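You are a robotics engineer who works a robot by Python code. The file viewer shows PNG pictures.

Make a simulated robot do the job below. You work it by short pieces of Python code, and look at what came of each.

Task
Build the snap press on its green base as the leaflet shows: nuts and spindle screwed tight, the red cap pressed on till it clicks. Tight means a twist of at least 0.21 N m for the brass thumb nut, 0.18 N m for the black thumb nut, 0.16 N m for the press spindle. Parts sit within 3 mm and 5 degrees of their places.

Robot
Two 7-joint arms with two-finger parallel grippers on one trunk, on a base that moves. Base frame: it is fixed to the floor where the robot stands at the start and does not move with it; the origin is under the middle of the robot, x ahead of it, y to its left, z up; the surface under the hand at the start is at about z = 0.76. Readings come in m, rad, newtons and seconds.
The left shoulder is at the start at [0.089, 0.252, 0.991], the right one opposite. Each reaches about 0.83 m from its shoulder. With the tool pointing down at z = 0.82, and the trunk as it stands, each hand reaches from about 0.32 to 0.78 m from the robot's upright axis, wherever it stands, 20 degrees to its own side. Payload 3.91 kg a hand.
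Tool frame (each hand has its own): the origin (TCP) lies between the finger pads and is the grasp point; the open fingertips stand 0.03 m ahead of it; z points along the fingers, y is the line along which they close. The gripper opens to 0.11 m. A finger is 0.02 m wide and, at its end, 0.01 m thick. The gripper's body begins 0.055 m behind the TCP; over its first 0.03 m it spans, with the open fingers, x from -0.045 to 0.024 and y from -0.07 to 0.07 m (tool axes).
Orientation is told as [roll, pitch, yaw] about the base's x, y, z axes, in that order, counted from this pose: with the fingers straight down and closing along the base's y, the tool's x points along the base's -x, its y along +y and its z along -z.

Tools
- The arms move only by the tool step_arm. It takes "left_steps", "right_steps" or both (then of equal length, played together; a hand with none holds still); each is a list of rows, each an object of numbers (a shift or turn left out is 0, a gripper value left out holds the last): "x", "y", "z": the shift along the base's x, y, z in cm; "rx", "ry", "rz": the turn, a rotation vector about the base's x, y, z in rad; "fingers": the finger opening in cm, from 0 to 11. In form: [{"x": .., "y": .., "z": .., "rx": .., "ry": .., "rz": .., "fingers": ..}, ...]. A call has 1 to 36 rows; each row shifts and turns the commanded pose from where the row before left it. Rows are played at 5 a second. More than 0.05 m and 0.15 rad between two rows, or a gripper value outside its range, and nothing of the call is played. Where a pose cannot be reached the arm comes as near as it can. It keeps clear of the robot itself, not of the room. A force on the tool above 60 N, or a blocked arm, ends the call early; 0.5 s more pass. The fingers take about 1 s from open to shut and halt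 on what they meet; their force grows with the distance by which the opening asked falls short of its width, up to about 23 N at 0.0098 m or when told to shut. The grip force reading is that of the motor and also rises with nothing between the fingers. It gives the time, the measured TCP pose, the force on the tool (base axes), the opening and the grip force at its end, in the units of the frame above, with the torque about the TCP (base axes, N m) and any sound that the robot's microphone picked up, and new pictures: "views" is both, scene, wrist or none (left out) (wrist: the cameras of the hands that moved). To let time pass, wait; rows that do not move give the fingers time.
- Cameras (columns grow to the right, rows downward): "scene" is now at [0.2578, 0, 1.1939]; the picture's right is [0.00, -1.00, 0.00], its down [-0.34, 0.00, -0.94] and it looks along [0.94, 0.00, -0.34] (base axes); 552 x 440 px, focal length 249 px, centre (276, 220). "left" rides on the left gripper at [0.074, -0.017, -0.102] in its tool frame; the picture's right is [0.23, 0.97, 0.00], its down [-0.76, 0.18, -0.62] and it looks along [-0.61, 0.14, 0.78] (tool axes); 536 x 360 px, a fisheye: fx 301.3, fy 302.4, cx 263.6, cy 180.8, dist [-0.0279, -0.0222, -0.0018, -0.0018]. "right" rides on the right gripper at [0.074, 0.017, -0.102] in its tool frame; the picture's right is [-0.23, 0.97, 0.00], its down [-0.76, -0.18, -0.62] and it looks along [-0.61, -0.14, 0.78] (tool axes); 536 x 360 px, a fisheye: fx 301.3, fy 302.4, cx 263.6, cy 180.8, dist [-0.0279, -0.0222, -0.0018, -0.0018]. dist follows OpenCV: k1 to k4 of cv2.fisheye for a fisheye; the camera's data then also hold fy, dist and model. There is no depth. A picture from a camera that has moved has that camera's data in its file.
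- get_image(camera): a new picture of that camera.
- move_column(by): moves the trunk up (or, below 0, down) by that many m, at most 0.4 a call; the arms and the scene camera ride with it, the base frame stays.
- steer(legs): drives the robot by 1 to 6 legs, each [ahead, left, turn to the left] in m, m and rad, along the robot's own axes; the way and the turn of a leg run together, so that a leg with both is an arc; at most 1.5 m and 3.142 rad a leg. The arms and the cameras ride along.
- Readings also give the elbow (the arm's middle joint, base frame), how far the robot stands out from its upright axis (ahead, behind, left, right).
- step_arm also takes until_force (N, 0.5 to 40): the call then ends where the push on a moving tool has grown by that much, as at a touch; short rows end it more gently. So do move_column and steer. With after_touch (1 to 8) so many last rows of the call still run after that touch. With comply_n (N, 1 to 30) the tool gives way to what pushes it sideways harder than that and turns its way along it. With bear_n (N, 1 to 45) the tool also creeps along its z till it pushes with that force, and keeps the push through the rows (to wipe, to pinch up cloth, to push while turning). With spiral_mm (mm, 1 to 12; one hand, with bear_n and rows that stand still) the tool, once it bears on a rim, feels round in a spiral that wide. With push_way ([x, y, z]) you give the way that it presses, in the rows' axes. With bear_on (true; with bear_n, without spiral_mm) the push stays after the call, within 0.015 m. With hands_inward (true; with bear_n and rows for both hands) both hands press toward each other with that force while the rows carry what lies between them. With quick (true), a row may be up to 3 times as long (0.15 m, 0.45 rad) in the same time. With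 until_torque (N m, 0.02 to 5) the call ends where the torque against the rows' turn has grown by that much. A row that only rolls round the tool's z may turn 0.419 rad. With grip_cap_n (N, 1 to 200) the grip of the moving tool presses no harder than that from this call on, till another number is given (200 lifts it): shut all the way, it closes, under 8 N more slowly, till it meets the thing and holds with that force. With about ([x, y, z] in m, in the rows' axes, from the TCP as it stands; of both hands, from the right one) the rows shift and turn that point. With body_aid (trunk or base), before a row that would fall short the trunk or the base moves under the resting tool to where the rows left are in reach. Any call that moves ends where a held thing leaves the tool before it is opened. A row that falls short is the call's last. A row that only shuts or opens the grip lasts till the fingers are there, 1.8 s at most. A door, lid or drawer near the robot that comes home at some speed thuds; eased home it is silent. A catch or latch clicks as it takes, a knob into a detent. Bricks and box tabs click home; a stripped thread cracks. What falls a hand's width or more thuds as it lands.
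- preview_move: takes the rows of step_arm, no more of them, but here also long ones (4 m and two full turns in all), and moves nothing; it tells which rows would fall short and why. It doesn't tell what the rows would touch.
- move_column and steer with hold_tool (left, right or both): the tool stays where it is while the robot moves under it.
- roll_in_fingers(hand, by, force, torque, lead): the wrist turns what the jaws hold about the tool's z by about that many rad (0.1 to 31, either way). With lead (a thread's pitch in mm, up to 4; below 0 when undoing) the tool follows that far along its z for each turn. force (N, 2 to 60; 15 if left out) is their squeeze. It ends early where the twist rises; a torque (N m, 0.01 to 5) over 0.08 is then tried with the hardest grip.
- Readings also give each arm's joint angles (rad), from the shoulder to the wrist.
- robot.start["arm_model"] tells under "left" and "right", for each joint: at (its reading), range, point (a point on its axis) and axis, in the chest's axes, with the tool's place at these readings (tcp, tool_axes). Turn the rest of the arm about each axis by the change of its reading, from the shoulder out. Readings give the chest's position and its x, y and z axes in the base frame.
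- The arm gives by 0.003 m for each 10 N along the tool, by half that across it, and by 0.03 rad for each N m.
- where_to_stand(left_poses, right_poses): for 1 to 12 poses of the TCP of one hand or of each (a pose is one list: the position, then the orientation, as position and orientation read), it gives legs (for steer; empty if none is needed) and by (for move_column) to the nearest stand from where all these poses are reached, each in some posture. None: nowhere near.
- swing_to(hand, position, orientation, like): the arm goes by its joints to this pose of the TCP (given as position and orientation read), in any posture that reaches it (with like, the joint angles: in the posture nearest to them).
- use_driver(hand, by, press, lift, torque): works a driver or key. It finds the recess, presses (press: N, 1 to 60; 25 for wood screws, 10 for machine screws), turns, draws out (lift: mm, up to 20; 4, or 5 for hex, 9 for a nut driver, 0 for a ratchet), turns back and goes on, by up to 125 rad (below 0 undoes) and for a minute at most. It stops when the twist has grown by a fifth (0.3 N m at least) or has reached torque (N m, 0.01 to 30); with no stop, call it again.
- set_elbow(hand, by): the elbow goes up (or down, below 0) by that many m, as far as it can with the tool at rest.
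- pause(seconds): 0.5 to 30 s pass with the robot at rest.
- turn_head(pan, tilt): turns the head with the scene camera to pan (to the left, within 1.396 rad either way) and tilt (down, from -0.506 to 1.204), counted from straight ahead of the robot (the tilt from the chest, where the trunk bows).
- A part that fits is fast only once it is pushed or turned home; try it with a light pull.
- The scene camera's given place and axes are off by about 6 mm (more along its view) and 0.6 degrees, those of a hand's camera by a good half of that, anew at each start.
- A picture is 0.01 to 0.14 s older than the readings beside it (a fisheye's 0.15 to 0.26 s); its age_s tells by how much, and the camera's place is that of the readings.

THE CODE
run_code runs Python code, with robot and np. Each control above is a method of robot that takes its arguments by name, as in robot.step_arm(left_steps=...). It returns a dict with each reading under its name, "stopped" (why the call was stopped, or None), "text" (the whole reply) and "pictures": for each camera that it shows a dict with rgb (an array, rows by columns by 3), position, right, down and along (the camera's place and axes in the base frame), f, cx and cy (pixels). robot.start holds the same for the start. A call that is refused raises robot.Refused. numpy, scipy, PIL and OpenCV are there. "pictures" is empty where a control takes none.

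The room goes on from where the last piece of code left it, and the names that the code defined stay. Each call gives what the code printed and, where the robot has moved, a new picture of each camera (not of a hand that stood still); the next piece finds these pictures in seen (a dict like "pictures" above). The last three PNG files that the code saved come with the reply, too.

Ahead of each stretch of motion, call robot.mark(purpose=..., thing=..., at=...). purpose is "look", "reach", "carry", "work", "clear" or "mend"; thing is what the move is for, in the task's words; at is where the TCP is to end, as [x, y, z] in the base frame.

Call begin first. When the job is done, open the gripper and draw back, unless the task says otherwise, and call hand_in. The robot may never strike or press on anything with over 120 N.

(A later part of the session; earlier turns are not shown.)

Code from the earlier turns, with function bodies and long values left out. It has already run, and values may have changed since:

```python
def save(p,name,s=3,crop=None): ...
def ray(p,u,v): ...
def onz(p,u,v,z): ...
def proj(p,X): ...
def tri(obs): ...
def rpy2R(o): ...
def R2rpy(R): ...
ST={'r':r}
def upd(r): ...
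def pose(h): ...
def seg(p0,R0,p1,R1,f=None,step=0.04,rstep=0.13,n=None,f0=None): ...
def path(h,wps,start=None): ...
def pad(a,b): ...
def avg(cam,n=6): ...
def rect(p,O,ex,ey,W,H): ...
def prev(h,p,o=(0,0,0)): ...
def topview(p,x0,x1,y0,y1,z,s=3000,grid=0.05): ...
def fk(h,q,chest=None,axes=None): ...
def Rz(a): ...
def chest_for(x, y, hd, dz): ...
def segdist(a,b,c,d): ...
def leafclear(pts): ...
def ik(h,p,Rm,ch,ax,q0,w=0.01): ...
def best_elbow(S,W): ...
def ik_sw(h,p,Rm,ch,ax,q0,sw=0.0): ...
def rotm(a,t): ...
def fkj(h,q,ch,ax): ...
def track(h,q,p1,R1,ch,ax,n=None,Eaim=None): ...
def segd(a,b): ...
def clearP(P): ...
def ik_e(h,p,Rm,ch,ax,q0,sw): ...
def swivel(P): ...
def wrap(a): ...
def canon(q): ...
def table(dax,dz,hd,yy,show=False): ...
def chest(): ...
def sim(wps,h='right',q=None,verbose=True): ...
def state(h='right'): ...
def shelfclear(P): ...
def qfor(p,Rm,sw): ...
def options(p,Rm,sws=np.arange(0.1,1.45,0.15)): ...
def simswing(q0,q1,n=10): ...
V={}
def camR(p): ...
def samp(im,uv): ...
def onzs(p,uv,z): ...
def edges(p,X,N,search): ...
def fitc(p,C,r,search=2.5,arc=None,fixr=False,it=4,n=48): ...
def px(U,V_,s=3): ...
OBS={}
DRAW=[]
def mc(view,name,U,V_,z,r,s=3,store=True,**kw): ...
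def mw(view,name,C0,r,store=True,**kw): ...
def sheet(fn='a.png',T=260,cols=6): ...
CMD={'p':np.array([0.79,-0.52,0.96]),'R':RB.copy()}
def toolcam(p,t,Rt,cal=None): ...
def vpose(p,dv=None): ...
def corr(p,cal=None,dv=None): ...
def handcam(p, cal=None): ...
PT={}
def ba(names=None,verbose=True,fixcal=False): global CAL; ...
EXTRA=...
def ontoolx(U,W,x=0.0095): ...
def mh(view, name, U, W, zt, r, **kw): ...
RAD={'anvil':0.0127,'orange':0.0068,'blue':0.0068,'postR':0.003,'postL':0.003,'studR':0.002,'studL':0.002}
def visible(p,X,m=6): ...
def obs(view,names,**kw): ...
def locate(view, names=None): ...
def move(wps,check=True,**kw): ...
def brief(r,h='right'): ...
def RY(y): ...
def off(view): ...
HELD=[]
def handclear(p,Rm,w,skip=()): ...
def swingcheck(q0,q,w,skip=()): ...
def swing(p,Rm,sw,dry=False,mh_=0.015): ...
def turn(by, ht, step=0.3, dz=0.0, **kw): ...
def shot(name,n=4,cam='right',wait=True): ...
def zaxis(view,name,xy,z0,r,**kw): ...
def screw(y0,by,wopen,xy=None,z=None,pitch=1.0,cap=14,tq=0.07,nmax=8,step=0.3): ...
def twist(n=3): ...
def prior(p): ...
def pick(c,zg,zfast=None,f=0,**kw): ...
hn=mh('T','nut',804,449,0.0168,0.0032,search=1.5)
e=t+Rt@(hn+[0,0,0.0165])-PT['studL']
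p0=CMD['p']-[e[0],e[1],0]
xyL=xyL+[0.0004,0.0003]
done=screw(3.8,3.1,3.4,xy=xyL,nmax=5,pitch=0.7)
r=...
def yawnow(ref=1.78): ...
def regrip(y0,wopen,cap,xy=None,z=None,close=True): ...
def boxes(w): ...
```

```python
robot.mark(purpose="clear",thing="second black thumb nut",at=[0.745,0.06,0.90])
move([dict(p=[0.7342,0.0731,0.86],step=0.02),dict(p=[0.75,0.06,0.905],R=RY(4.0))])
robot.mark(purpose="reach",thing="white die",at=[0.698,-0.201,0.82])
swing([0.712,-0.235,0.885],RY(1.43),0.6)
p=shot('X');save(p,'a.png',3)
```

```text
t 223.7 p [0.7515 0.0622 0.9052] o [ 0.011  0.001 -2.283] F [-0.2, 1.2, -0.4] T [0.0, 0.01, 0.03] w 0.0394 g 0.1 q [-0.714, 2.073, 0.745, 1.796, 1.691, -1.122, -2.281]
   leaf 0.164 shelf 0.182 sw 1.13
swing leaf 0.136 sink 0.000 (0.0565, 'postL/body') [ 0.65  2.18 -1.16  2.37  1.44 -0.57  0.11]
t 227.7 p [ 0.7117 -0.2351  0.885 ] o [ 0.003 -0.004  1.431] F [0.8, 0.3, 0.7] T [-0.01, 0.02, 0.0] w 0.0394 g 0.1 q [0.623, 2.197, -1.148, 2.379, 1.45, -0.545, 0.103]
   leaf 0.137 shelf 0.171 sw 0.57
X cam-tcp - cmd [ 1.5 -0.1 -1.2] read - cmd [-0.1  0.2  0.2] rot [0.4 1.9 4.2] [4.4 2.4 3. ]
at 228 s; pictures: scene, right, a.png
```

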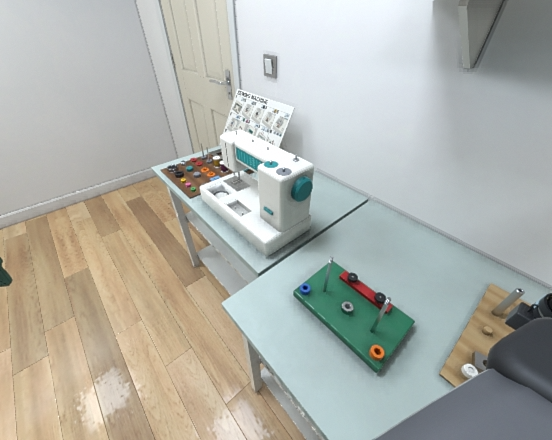

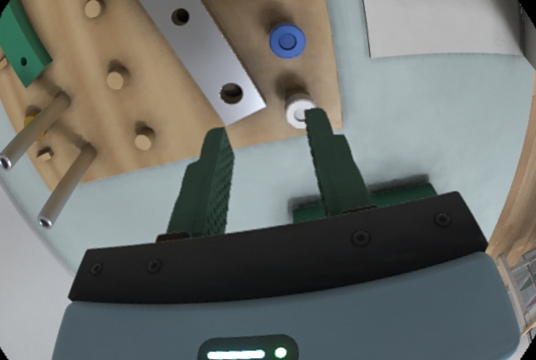

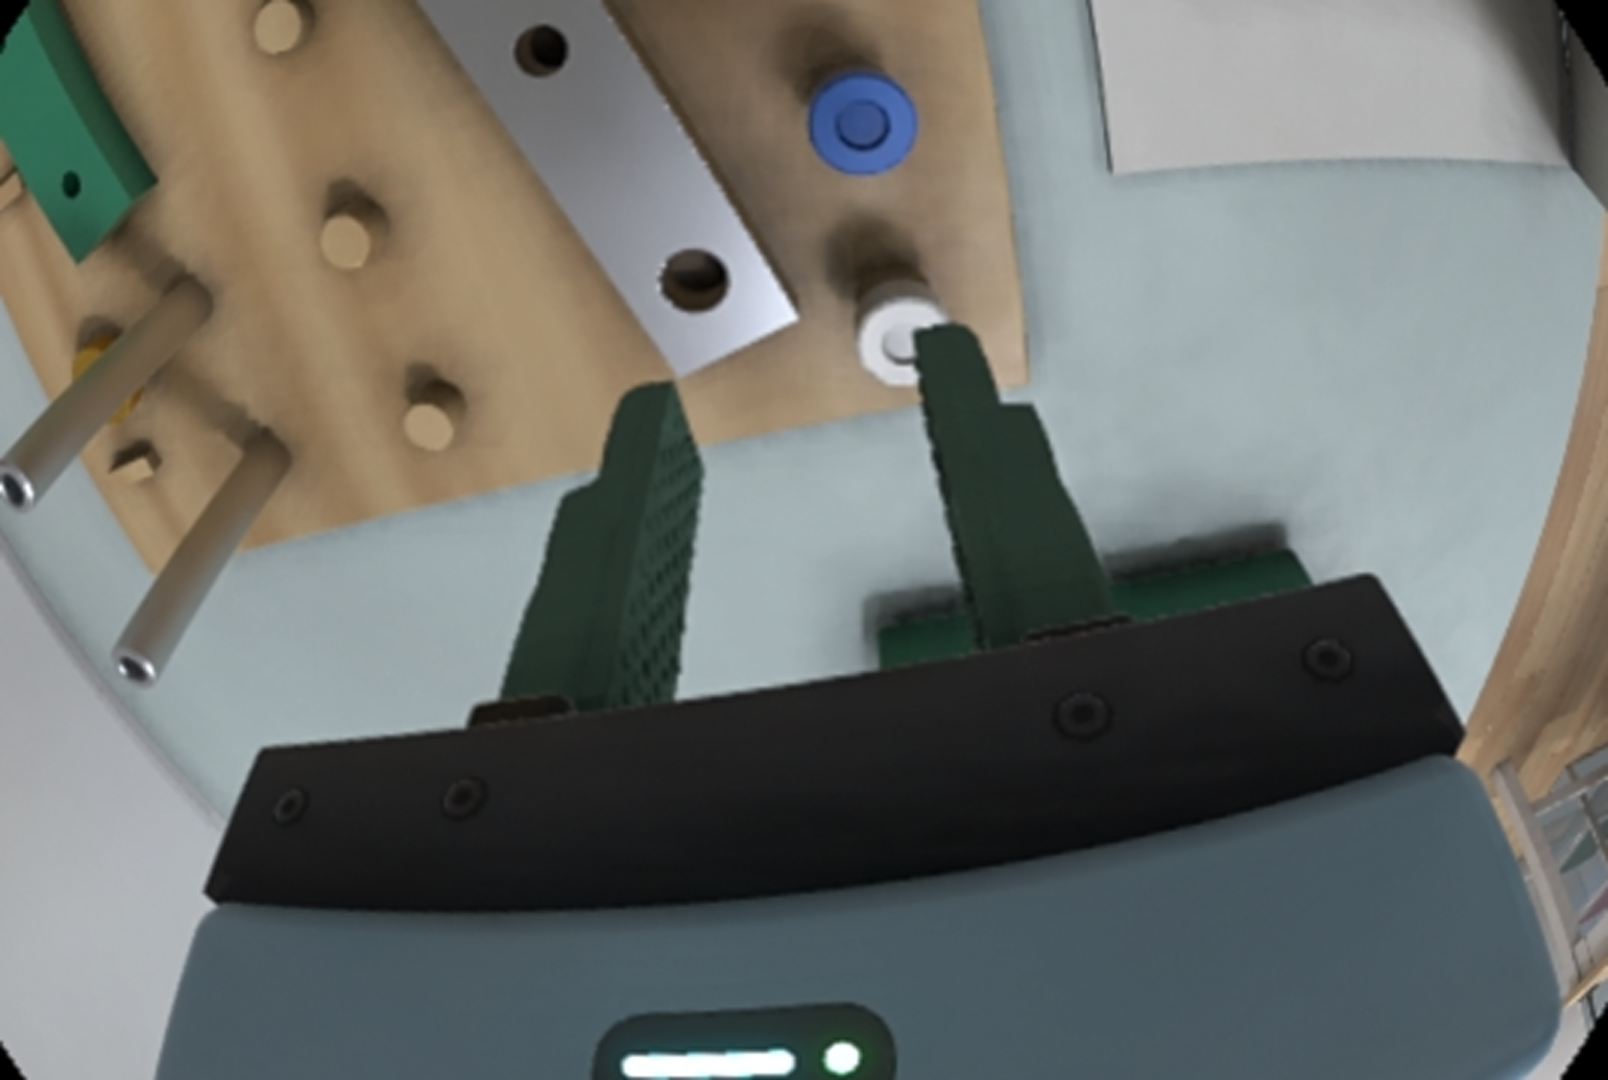

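```python
RAD.update(ram3=0.0083)
mc('X','db',863,123,0.80,0.012);mc('X','dw',903,343,0.80,0.012,arc=[(-1.0,1.9)],fixr=True);obs('X',['ram2','ram3'],search=3);mc('X','slv1',134,668,0.866,0.004);mc('X','slv2',15,489,0.866,0.004,search=1.5);mc('X','g3',71,185,0.78,0.0045)
sheet('b.png')
EXTRA.append(lambda P:[(P['db'][2]-P['dw'][2])/3e-4]);EXTRA.append(lambda P:[(P['slv1'][2]-P['slv2'][2])/3e-4])
ba(verbose=False)
for n in('dw','db','slv1','slv2','g1','g2','g3'):print(n,PT[n])
c=PT['dw']
move([dict(p=[c[0],c[1],0.85],f=3.4,step=0.02)])
p=shot('Y');save(p,'a.png',3)
```

```text
X   db       [ 0.687  -0.2648  0.8   ] r 0.0115 e 0.06
X   dw       [ 0.6932 -0.2123  0.8   ] r 0.0120 e 0.11
X   ram2     [ 0.7488 -0.3063  0.7791] r 0.0064 e 0.03
X   ram3     [ 0.7392 -0.237   0.7794] r 0.0086 e 0.06
X   slv1     [ 0.8955 -0.2374  0.866 ] r 0.0042 e 0.25
X   slv2     [ 0.8871 -0.2964  0.866 ] r 0.0043 e 0.24
X   g3       [ 0.8993 -0.3575  0.78  ] r 0.0045 e 0.08
cal [-3.52  2.07 -4.13  1.93 -1.56 -2.16] sd [1.47 1.13 0.96 0.34 0.25 0.44] a 0.0097 cost 101.6 n 177
dw [ 0.6934 -0.2093  0.7926]
db [ 0.6867 -0.2638  0.7927]
slv1 [ 0.8968 -0.2376  0.8653]
slv2 [ 0.8886 -0.297   0.8652]
g1 [ 0.9072 -0.4973  0.7888]
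g2 [ 0.9022 -0.4276  0.7854]
g3 [ 0.8971 -0.3578  0.7821]
t 229.2 p [ 0.6934 -0.21    0.8482] o [ 0.003 -0.002  1.433] F [-0.1, -0.1, -0.1] T [0.01, 0.01, 0.01] w 0.0345 g 0.0 q [0.599, 2.026, -1.1, 2.388, 1.21, -0.649, 0.365]
   leaf 0.109 shelf 0.161 sw 0.68
Y cam-tcp - cmd [-0.1 -1.8  0.2] read - cmd [-0.  -1.  -1.4] rot [2.1 2.  3.6] [4.4 2.4 3. ]
at 230 s; pictures: scene, right, b.png, a.png
```

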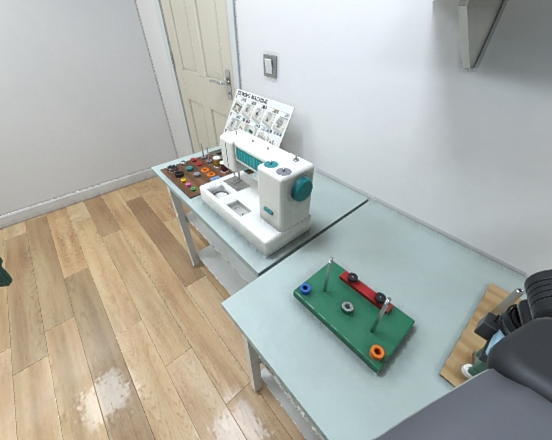

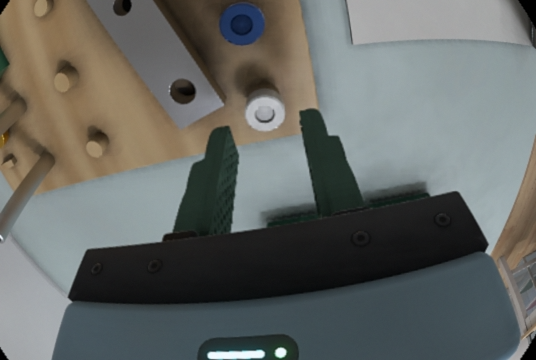

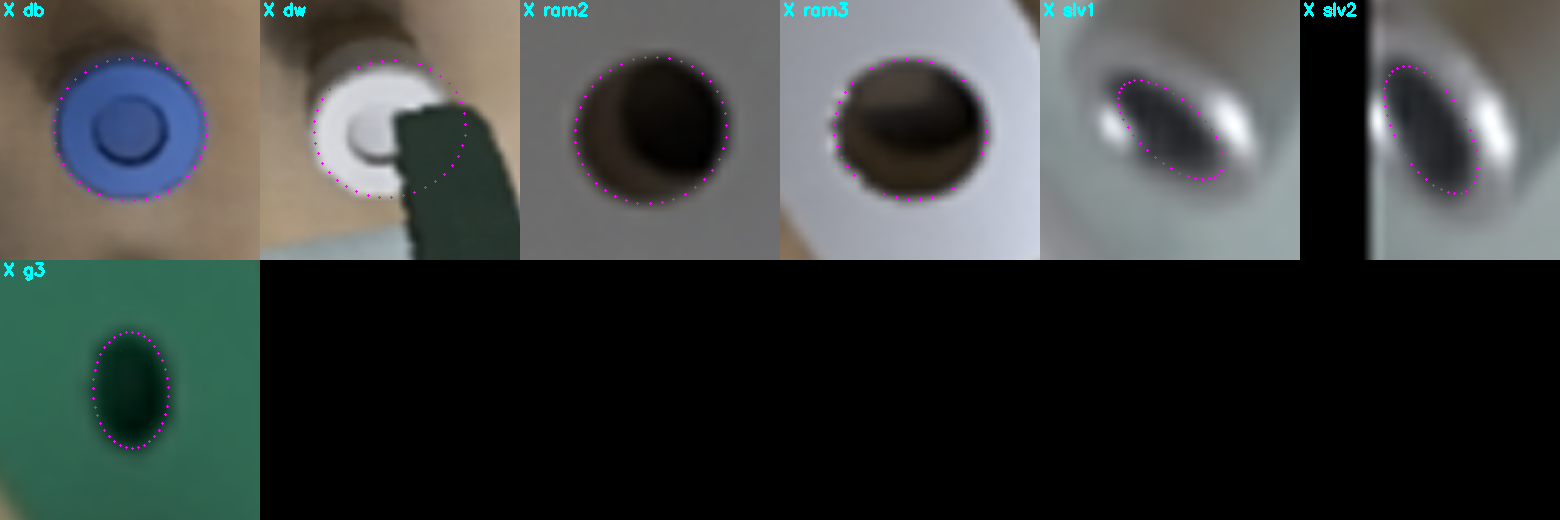

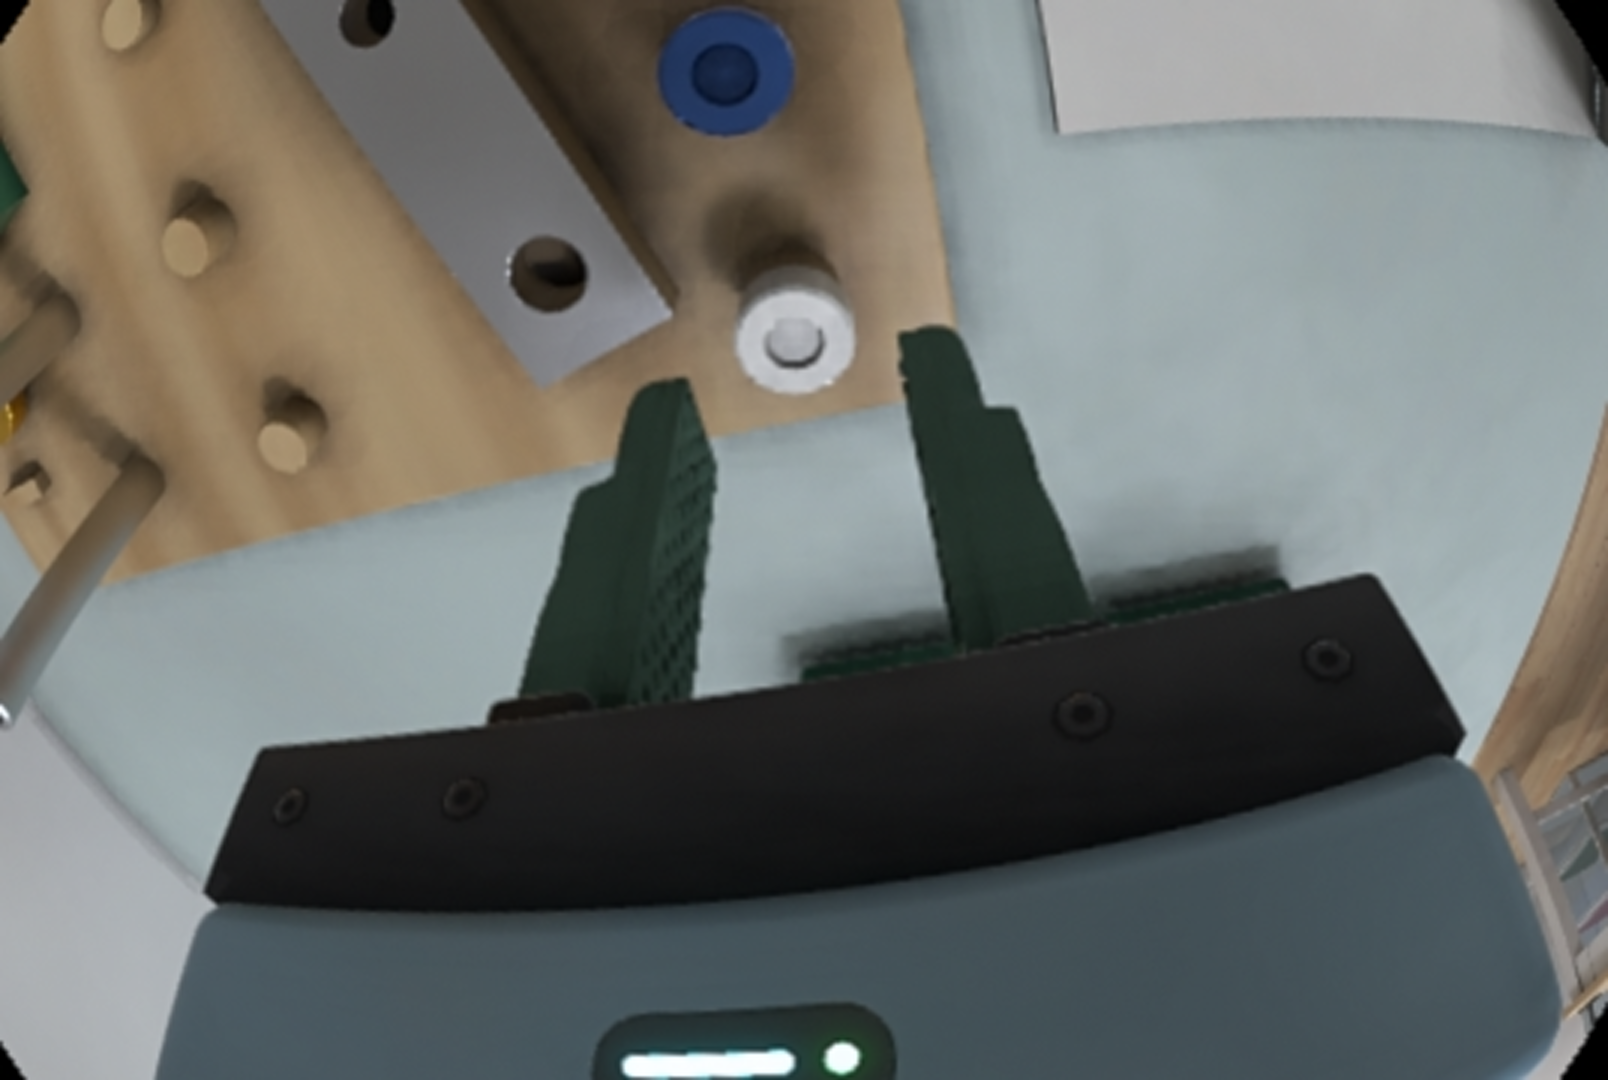

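```python
mc('Y','dw',795,341,0.7927,0.012);mc('Y','db',726,72,0.7927,0.012);obs('Y',['ram3'],search=3);mc('Y','dwi',795,341,0.7927,0.0058,store=False)
OBS['dw'].pop('X');sheet('b.png');ba(verbose=False);print(PT['dw'],PT['db'],off('Y'))
c=PT['dw']-0.5*off('Y');zt=PT['dw'][2]
pick(c,zt+0.0205,zfast=0.85)
p=shot('Z');save(p,'a.png',3)
hd_=mh('Z','die',803,433,0.0205,0.0058,search=3);mh('Z','dieo',803,433,0.0205,0.012,search=3,arc=[(-0.9,0.9),(2.3,4.0)],fixr=True);sheet('b.png')
```

```text
Y   dw       [ 0.6949 -0.2087  0.7927] r 0.0115 e 0.13
Y   db       [ 0.687  -0.264   0.7927] r 0.0122 e 0.14
Y   ram3     [ 0.7394 -0.2374  0.7796] r 0.0086 e 0.10
Y   dwi      [ 0.6952 -0.2089  0.7927] r 0.0060 e 0.09
cal [-3.73  2.22 -4.28  1.99 -1.55 -2.19] sd [1.46 1.12 0.96 0.33 0.25 0.44] a 0.0097 cost 98.0 n 181
[ 0.6945 -0.2089  0.7931] [ 0.6866 -0.2639  0.793 ] [-0.0003 -0.0005 -0.0006]
t 231.7 p [ 0.6937 -0.2089  0.8125] o [ 0.003 -0.002  1.433] F [0.2, 1.0, 0.3] T [0.01, -0.01, 0.04] w 0.0345 g 0.1 q [0.574, 1.906, -1.127, 2.321, 1.086, -0.663, 0.435]
   leaf 0.111 shelf 0.172 sw 0.70
t 232.3 p [ 0.6947 -0.2096  0.8138] o [ 0.003 -0.002  1.433] F [0.5, -1.3, 0.5] T [0.01, -0.01, -0.03] w 0.0226 g 22.5 q [0.574, 1.909, -1.127, 2.323, 1.089, -0.663, 0.433]
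   leaf 0.111 shelf 0.171 sw 0.70
Z cam-tcp - cmd [-0.5 -0.6 -1.7] read - cmd [ 0.1 -0.8  0.2] rot [ 1.  -0.1  4.1] [2.4 2.7 3. ]
Z die tool [-0.0006 -0.0003  0.0205] r 0.0059 e 0.07
Z dieo tool [ 0.     -0.0001  0.0205] r 0.0120 e 0.12
at 233 s; pictures: scene, right, a.png, b.png
```

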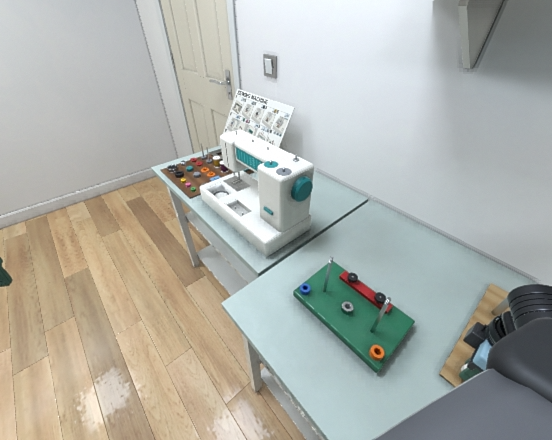

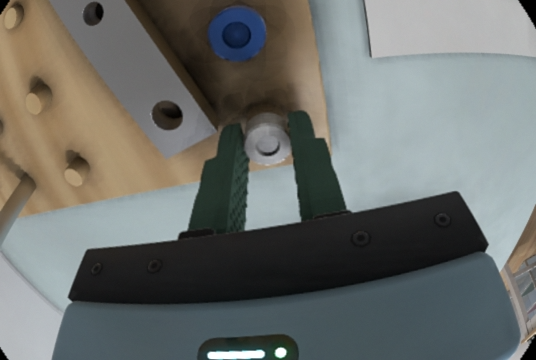

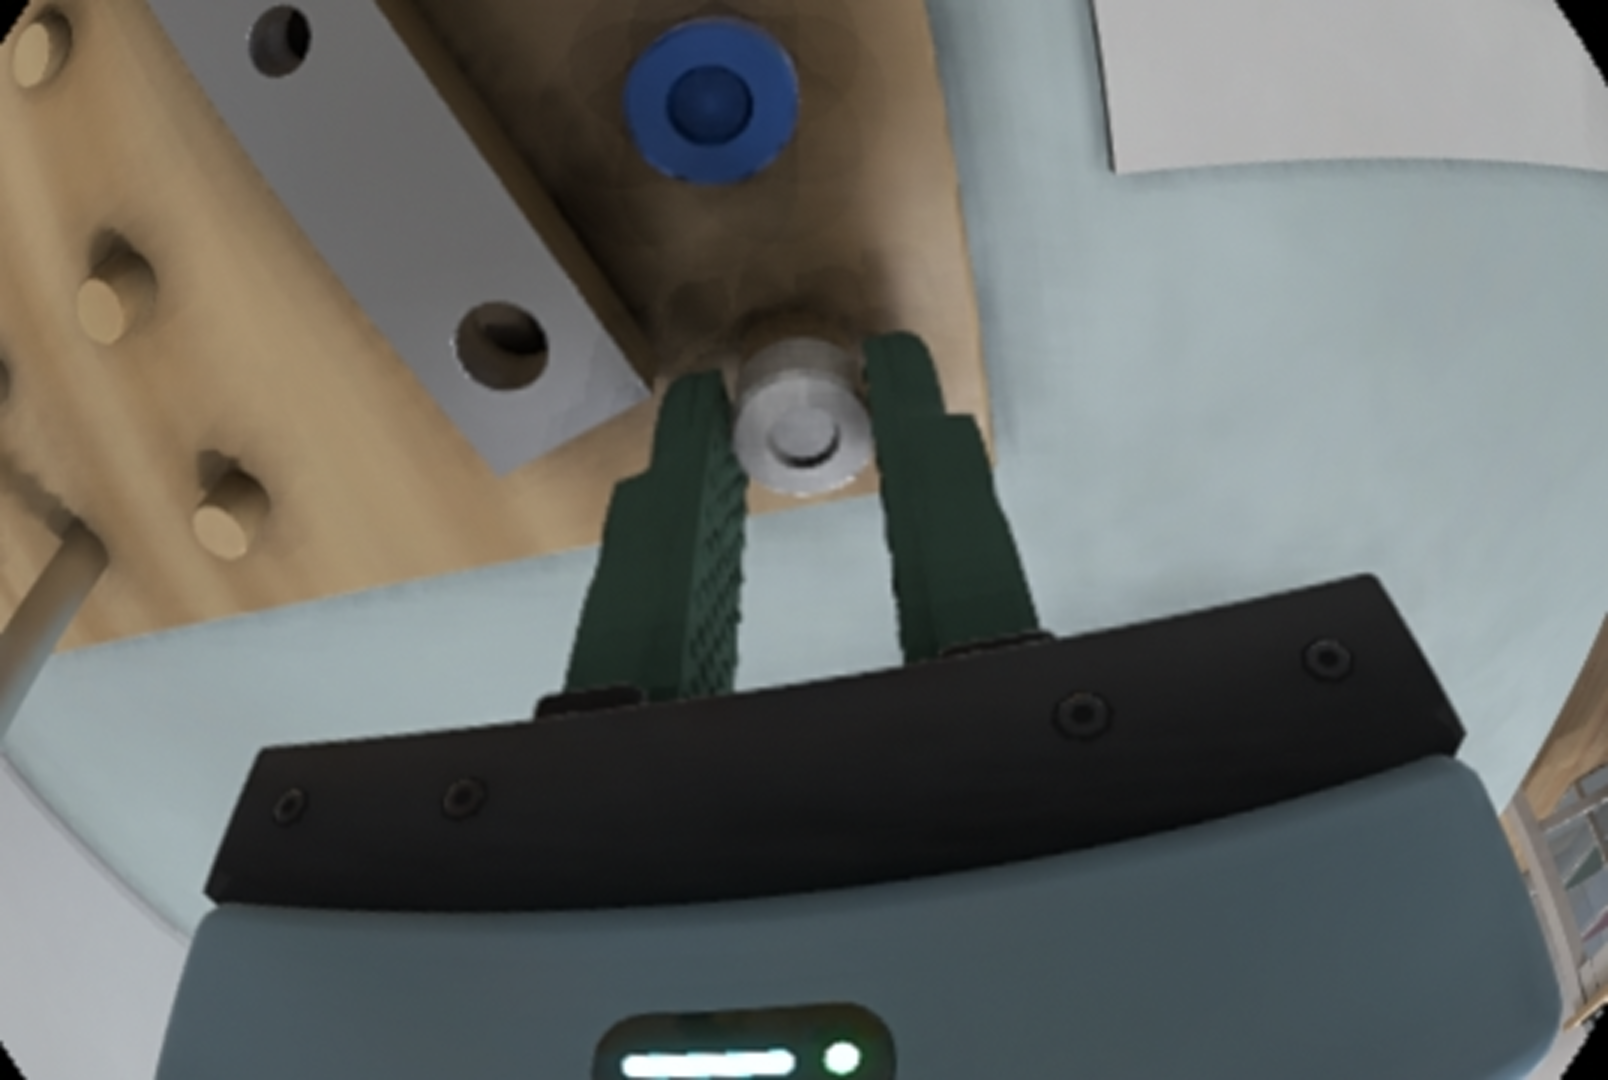

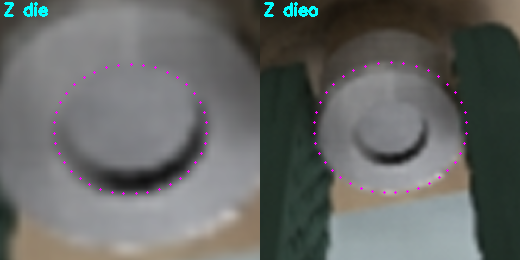

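```python
hd_=np.array([-0.0002,-0.0002,0.0205])
HELD[:]=[('die',(-0.012,-0.012,0.02),(0.012,0.012,0.052))]
robot.mark(purpose="carry",thing="white die",at=[0.6557,0.0436,0.832])
move([dict(p=[CMD['p'][0],CMD['p'][1],0.845],step=0.011),dict(p=[0.735,-0.17,0.90])])
options([0.665,0.04,0.90],RY(0.8),np.arange(0.6,1.3,0.15))
swing([0.668,0.04,0.90],RY(0.8),0.95)
p=shot('AA');save(p,'a.png',3)
```

```text
t 234.4 p [ 0.7354 -0.1687  0.8997] o [ 0.003 -0.004  1.433] F [-0.1, -0.7, 0.2] T [0.0, 0.0, 0.0] w 0.0226 g 22.5 q [0.644, 2.059, -0.89, 2.285, 1.576, -0.801, 0.108]
   leaf 0.170 shelf 0.161 sw 0.83
 sw 0.60 [-0.37  2.48  0.18  2.09  1.88 -0.62  1.14] margin 0.08 j2 leaf 0.196 shelf 0.181
 sw 0.75 [-0.41  2.36  0.29  2.09  1.77 -0.75  1.19] margin 0.20 j2 leaf 0.190 shelf 0.165
 sw 0.90 [-0.48  2.24  0.42  2.09  1.68 -0.88  1.22] margin 0.32 j2 leaf 0.181 shelf 0.160
 sw 1.05 [-0.58  2.13  0.59  2.09  1.61 -1.01  1.23] margin 0.42 j4 leaf 0.171 shelf 0.168
 sw 1.20 [-0.74  2.04  0.81  2.09  1.54 -1.15  1.23] margin 0.41 j1 leaf 0.158 shelf 0.188
swing leaf 0.170 sink 0.000 (0.0411, 'postR/finger') [-0.5   2.2   0.47  2.08  1.66 -0.93  1.21]
t 237.5 p [0.6675 0.0408 0.8989] o [ 0.003 -0.001  0.796] F [-0.2, -0.9, -1.1] T [0.01, -0.02, 0.03] w 0.0226 g 22.4 q [-0.49, 2.215, 0.447, 2.086, 1.672, -0.906, 1.211]
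   leaf 0.179 shelf 0.160 sw 0.93
AA cam-tcp - cmd [ 0.5 -1.2 -1.5] read - cmd [-0.5  0.6 -0.9] rot [4.1 2.5 0.8] [ 2.8  4.3 -2. ]
at 238 s; pictures: scene, right, a.png
```

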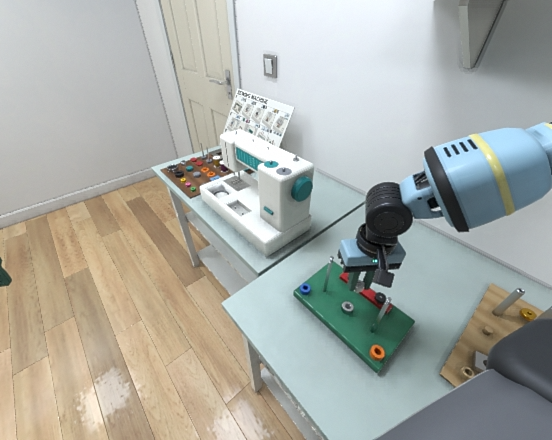

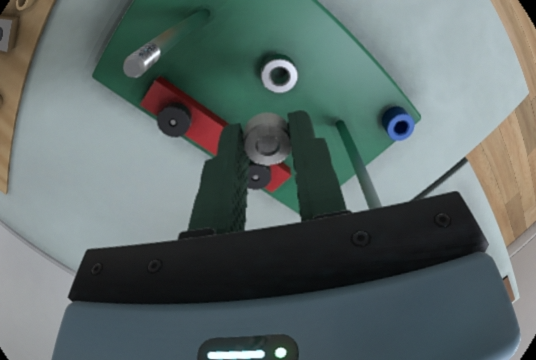

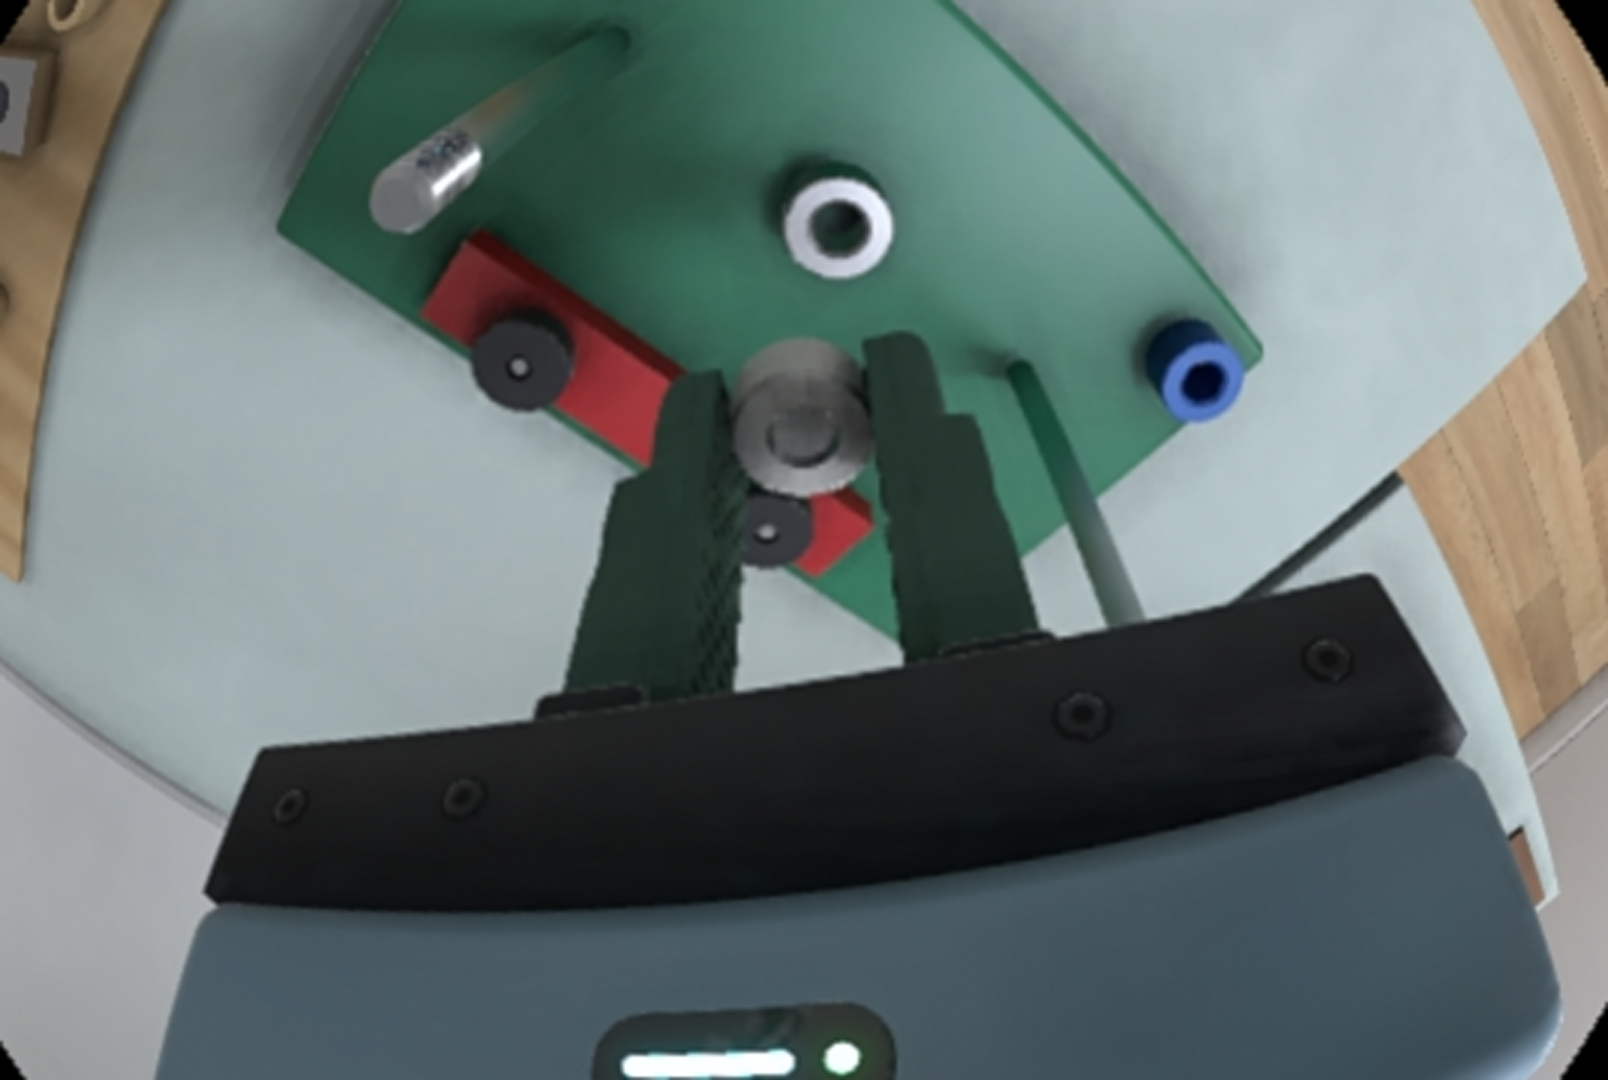

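```python
def look(view,names):
    p=shot(view)
    for n in names:
        if visible(corr(p),PT[n]): mw(view,n,PT[n],RAD[n],search=1.3 if RAD[n]<0.0035 else 2.5)
    return locate(view)
def hover(T,tip,z,via=None,view=None,o=None):
    c=np.array(T)-CMD['R']@tip-(o if o is not None else 0)
    w=[dict(p=[c[0],c[1],via],step=0.02)] if via else []
    move(w+[dict(p=[c[0],c[1],z],step=0.012)])
obs('AA',['anvil','blue'],search=2.5);obs('AA',['studR','studL'],search=1.3);obs('AA',['postR'],search=3)
ba(verbose=False);print(off('AA'),PT['anvil'],PT['postR'],PT['postL'])
tip=hd_+[0,0,0.029]
hover(PT['anvil'],tip,0.855,via=0.88,o=off('AA'))
t,Rt=look('AB',['blue','studR','postR']);sheet('b.png');save(V['AB'],'a.png',3)
e=t+Rt@tip-PT['anvil'];print((e*1000).round(2))
```

```text
AA  anvil    [0.6561 0.0435 0.7994] r 0.0126 e 0.07
AA  blue     [0.6326 0.1508 0.7991] r 0.0068 e 0.14
AA  studR    [ 0.7238 -0.0062  0.8099] r 0.0020 e 0.08
AA  studL    [0.7345 0.0729 0.8099] r 0.0020 e 0.07
AA  postR    [ 0.6455 -0.0249  0.9177] r 0.0039 e 0.15
cal [-3.25  2.23 -4.17  1.93 -1.57 -2.22] sd [1.43 1.09 0.93 0.33 0.24 0.44] a 0.0097 cost 102.2 n 191
[-0.0002 -0.0004 -0.0003] [0.6558 0.0434 0.7994] [ 0.6457 -0.0254  0.9172] [0.6652 0.1127 0.9173]
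t 239.6 p [0.6563 0.0439 0.8539] o [0.005 0.001 0.798] F [0.6, -0.7, -0.6] T [0.02, -0.01, -0.02] w 0.0226 g 22.9 q [-0.632, 2.285, 0.452, 2.058, 1.576, -0.798, 1.311]
   leaf 0.175 shelf 0.175 sw 0.86
AB cam-tcp - cmd [ 1.6 -1.4 -0.3] read - cmd [ 0.7  0.3 -0.9] rot [ 3.4  2.6 -0.6] [ 4.2  2.9 -2. ]
AB  blue     [0.6328 0.1506 0.7991] r 0.0064 e 0.14
AB  studR    [ 0.7242 -0.0063  0.8099] r 0.0020 e 0.06
AB  postR    [ 0.6465 -0.0255  0.9172] r 0.0040 e 0.20
AB true [0.6557 0.0436 0.8546] true-cmd [-0.03 -0.21 -0.42] rot [ 4.   2.7 -1.6] res [ 0.1  0.1  0.1 -0.  -0.2 -0.1]
[-0.01  0.35  5.66]
at 240 s; pictures: scene, right, b.png, a.png
```

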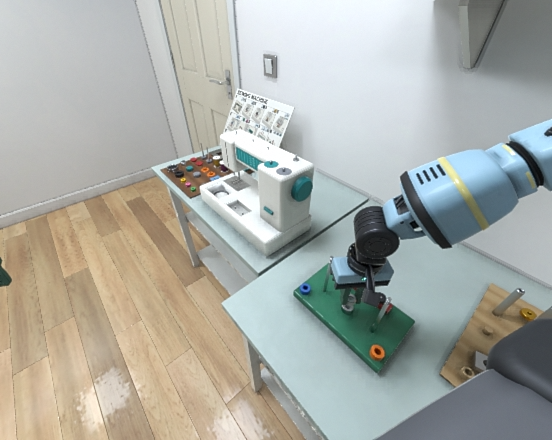

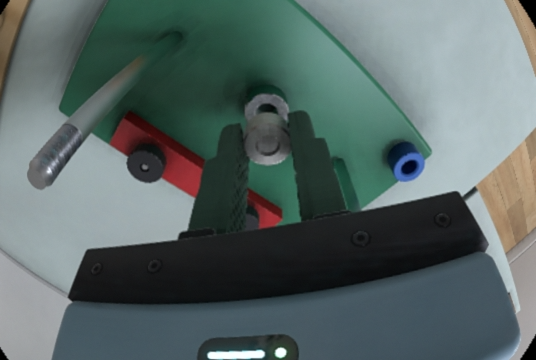

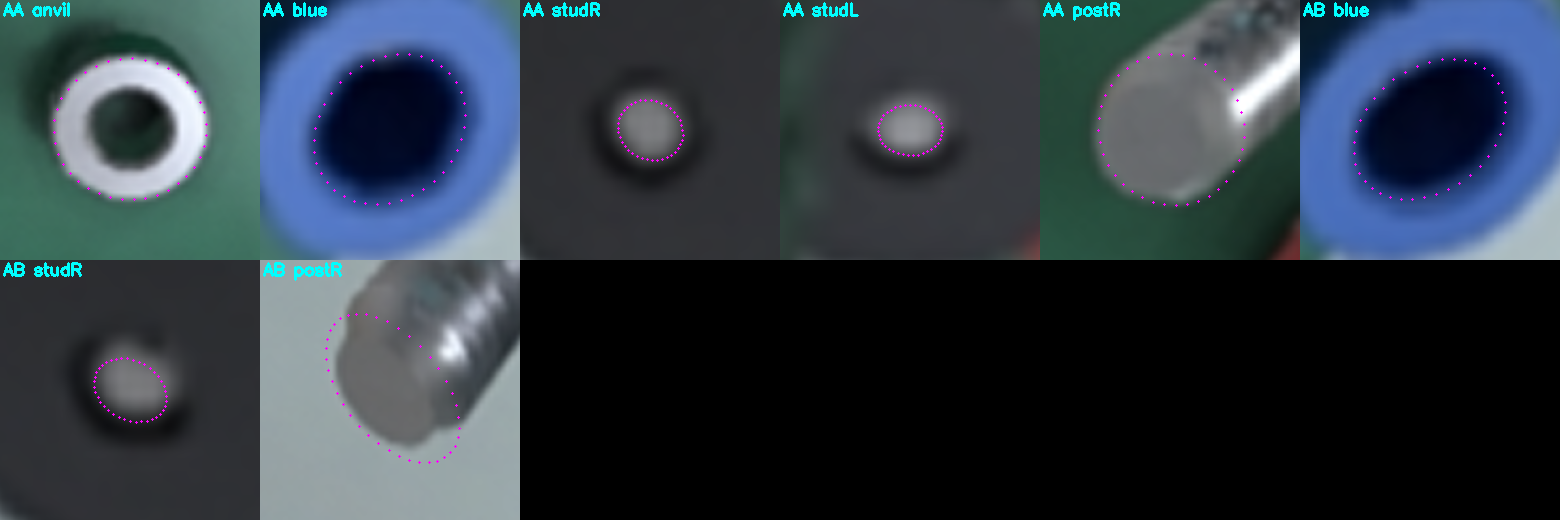

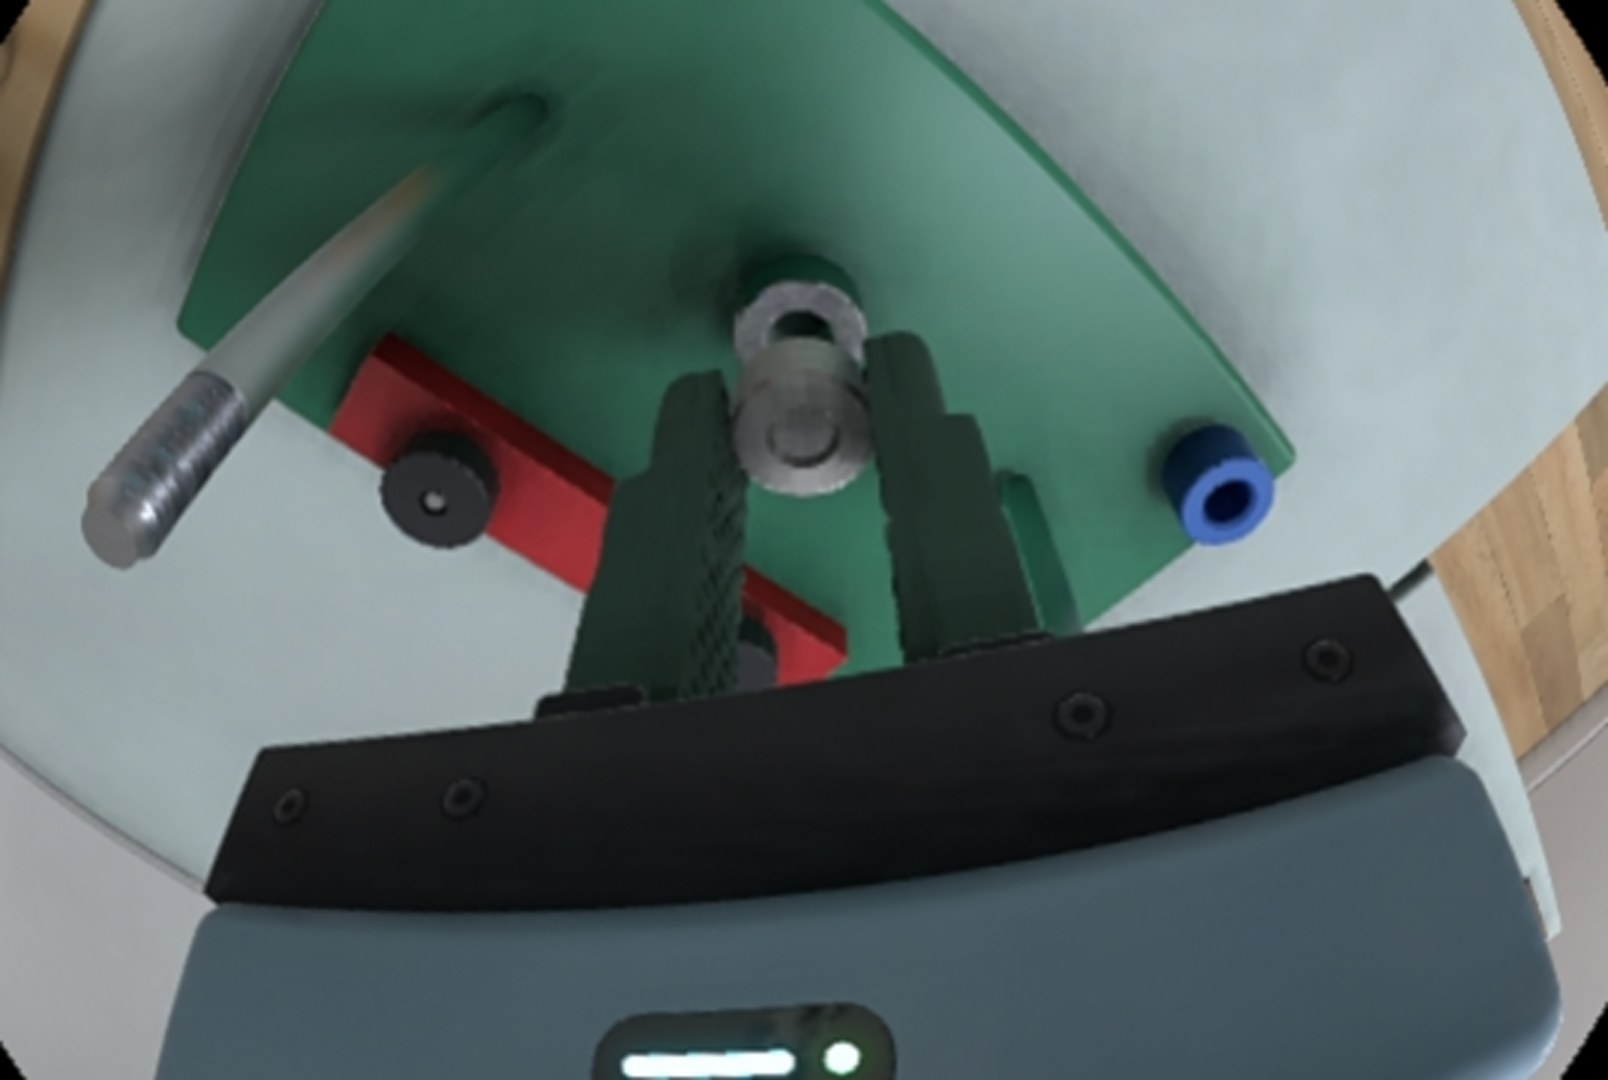

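```python
OBS['postR'].pop('AA');OBS['postR'].pop('AB')
def insert(e,zmin,F=5,step=0.004):
    p0=CMD['p']-[e[0],e[1],0]
    return move([dict(p=p0+[0,0,-0.002]),dict(p=[p0[0],p0[1],zmin],step=step)],until_force=F)
r=insert(e,0.826,F=6)
t,Rt=look('AC',['blue','studR']);DRAW.clear();save(V['AC'],'a.png',3)
print('head top',t[2]-0.0205,'above anvil',t[2]-0.0205-PT['anvil'][2]);mh('AC','die',803,433,0.0205,0.0058,search=2);DRAW.clear()
```

```text
t 242.3 p [0.6551 0.0437 0.8321] o [ 0.005 -0.001  0.798] F [0.5, 0.1, 0.7] T [-0.02, 0.02, 0.01] w 0.0226 g 23.5 q [-0.698, 2.307, 0.452, 2.028, 1.532, -0.752, 1.34] stopped in row 8 (right hand): the force on the tool changed by as much as was asked; the commanded pose now lies on the row's line, as far along as the tool got
   leaf 0.171 shelf 0.184 sw 0.83
AC cam-tcp - cmd [ 1.6 -0.4 -1.7] read - cmd [-0.6  0.3  0. ] rot [3.2 2.4 1.7] [ 4.2  2.9 -2. ]
AC  blue     [0.6323 0.1503 0.7991] r 0.0063 e 0.08
AC  studR    [ 0.7237 -0.0061  0.8099] r 0.0020 e 0.08
AC true [0.6557 0.0432 0.832 ] true-cmd [-0.05 -0.19 -0.13] rot [ 4.1  2.8 -0.6] res [ 0.1  0.2 -0.1 -0.2]
head top 0.8114694681190064 above anvil 0.012055656435922657
AC die tool [-0.0005 -0.0003  0.0205] r 0.0060 e 0.06
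at 243 s; pictures: scene, right, a.png
```

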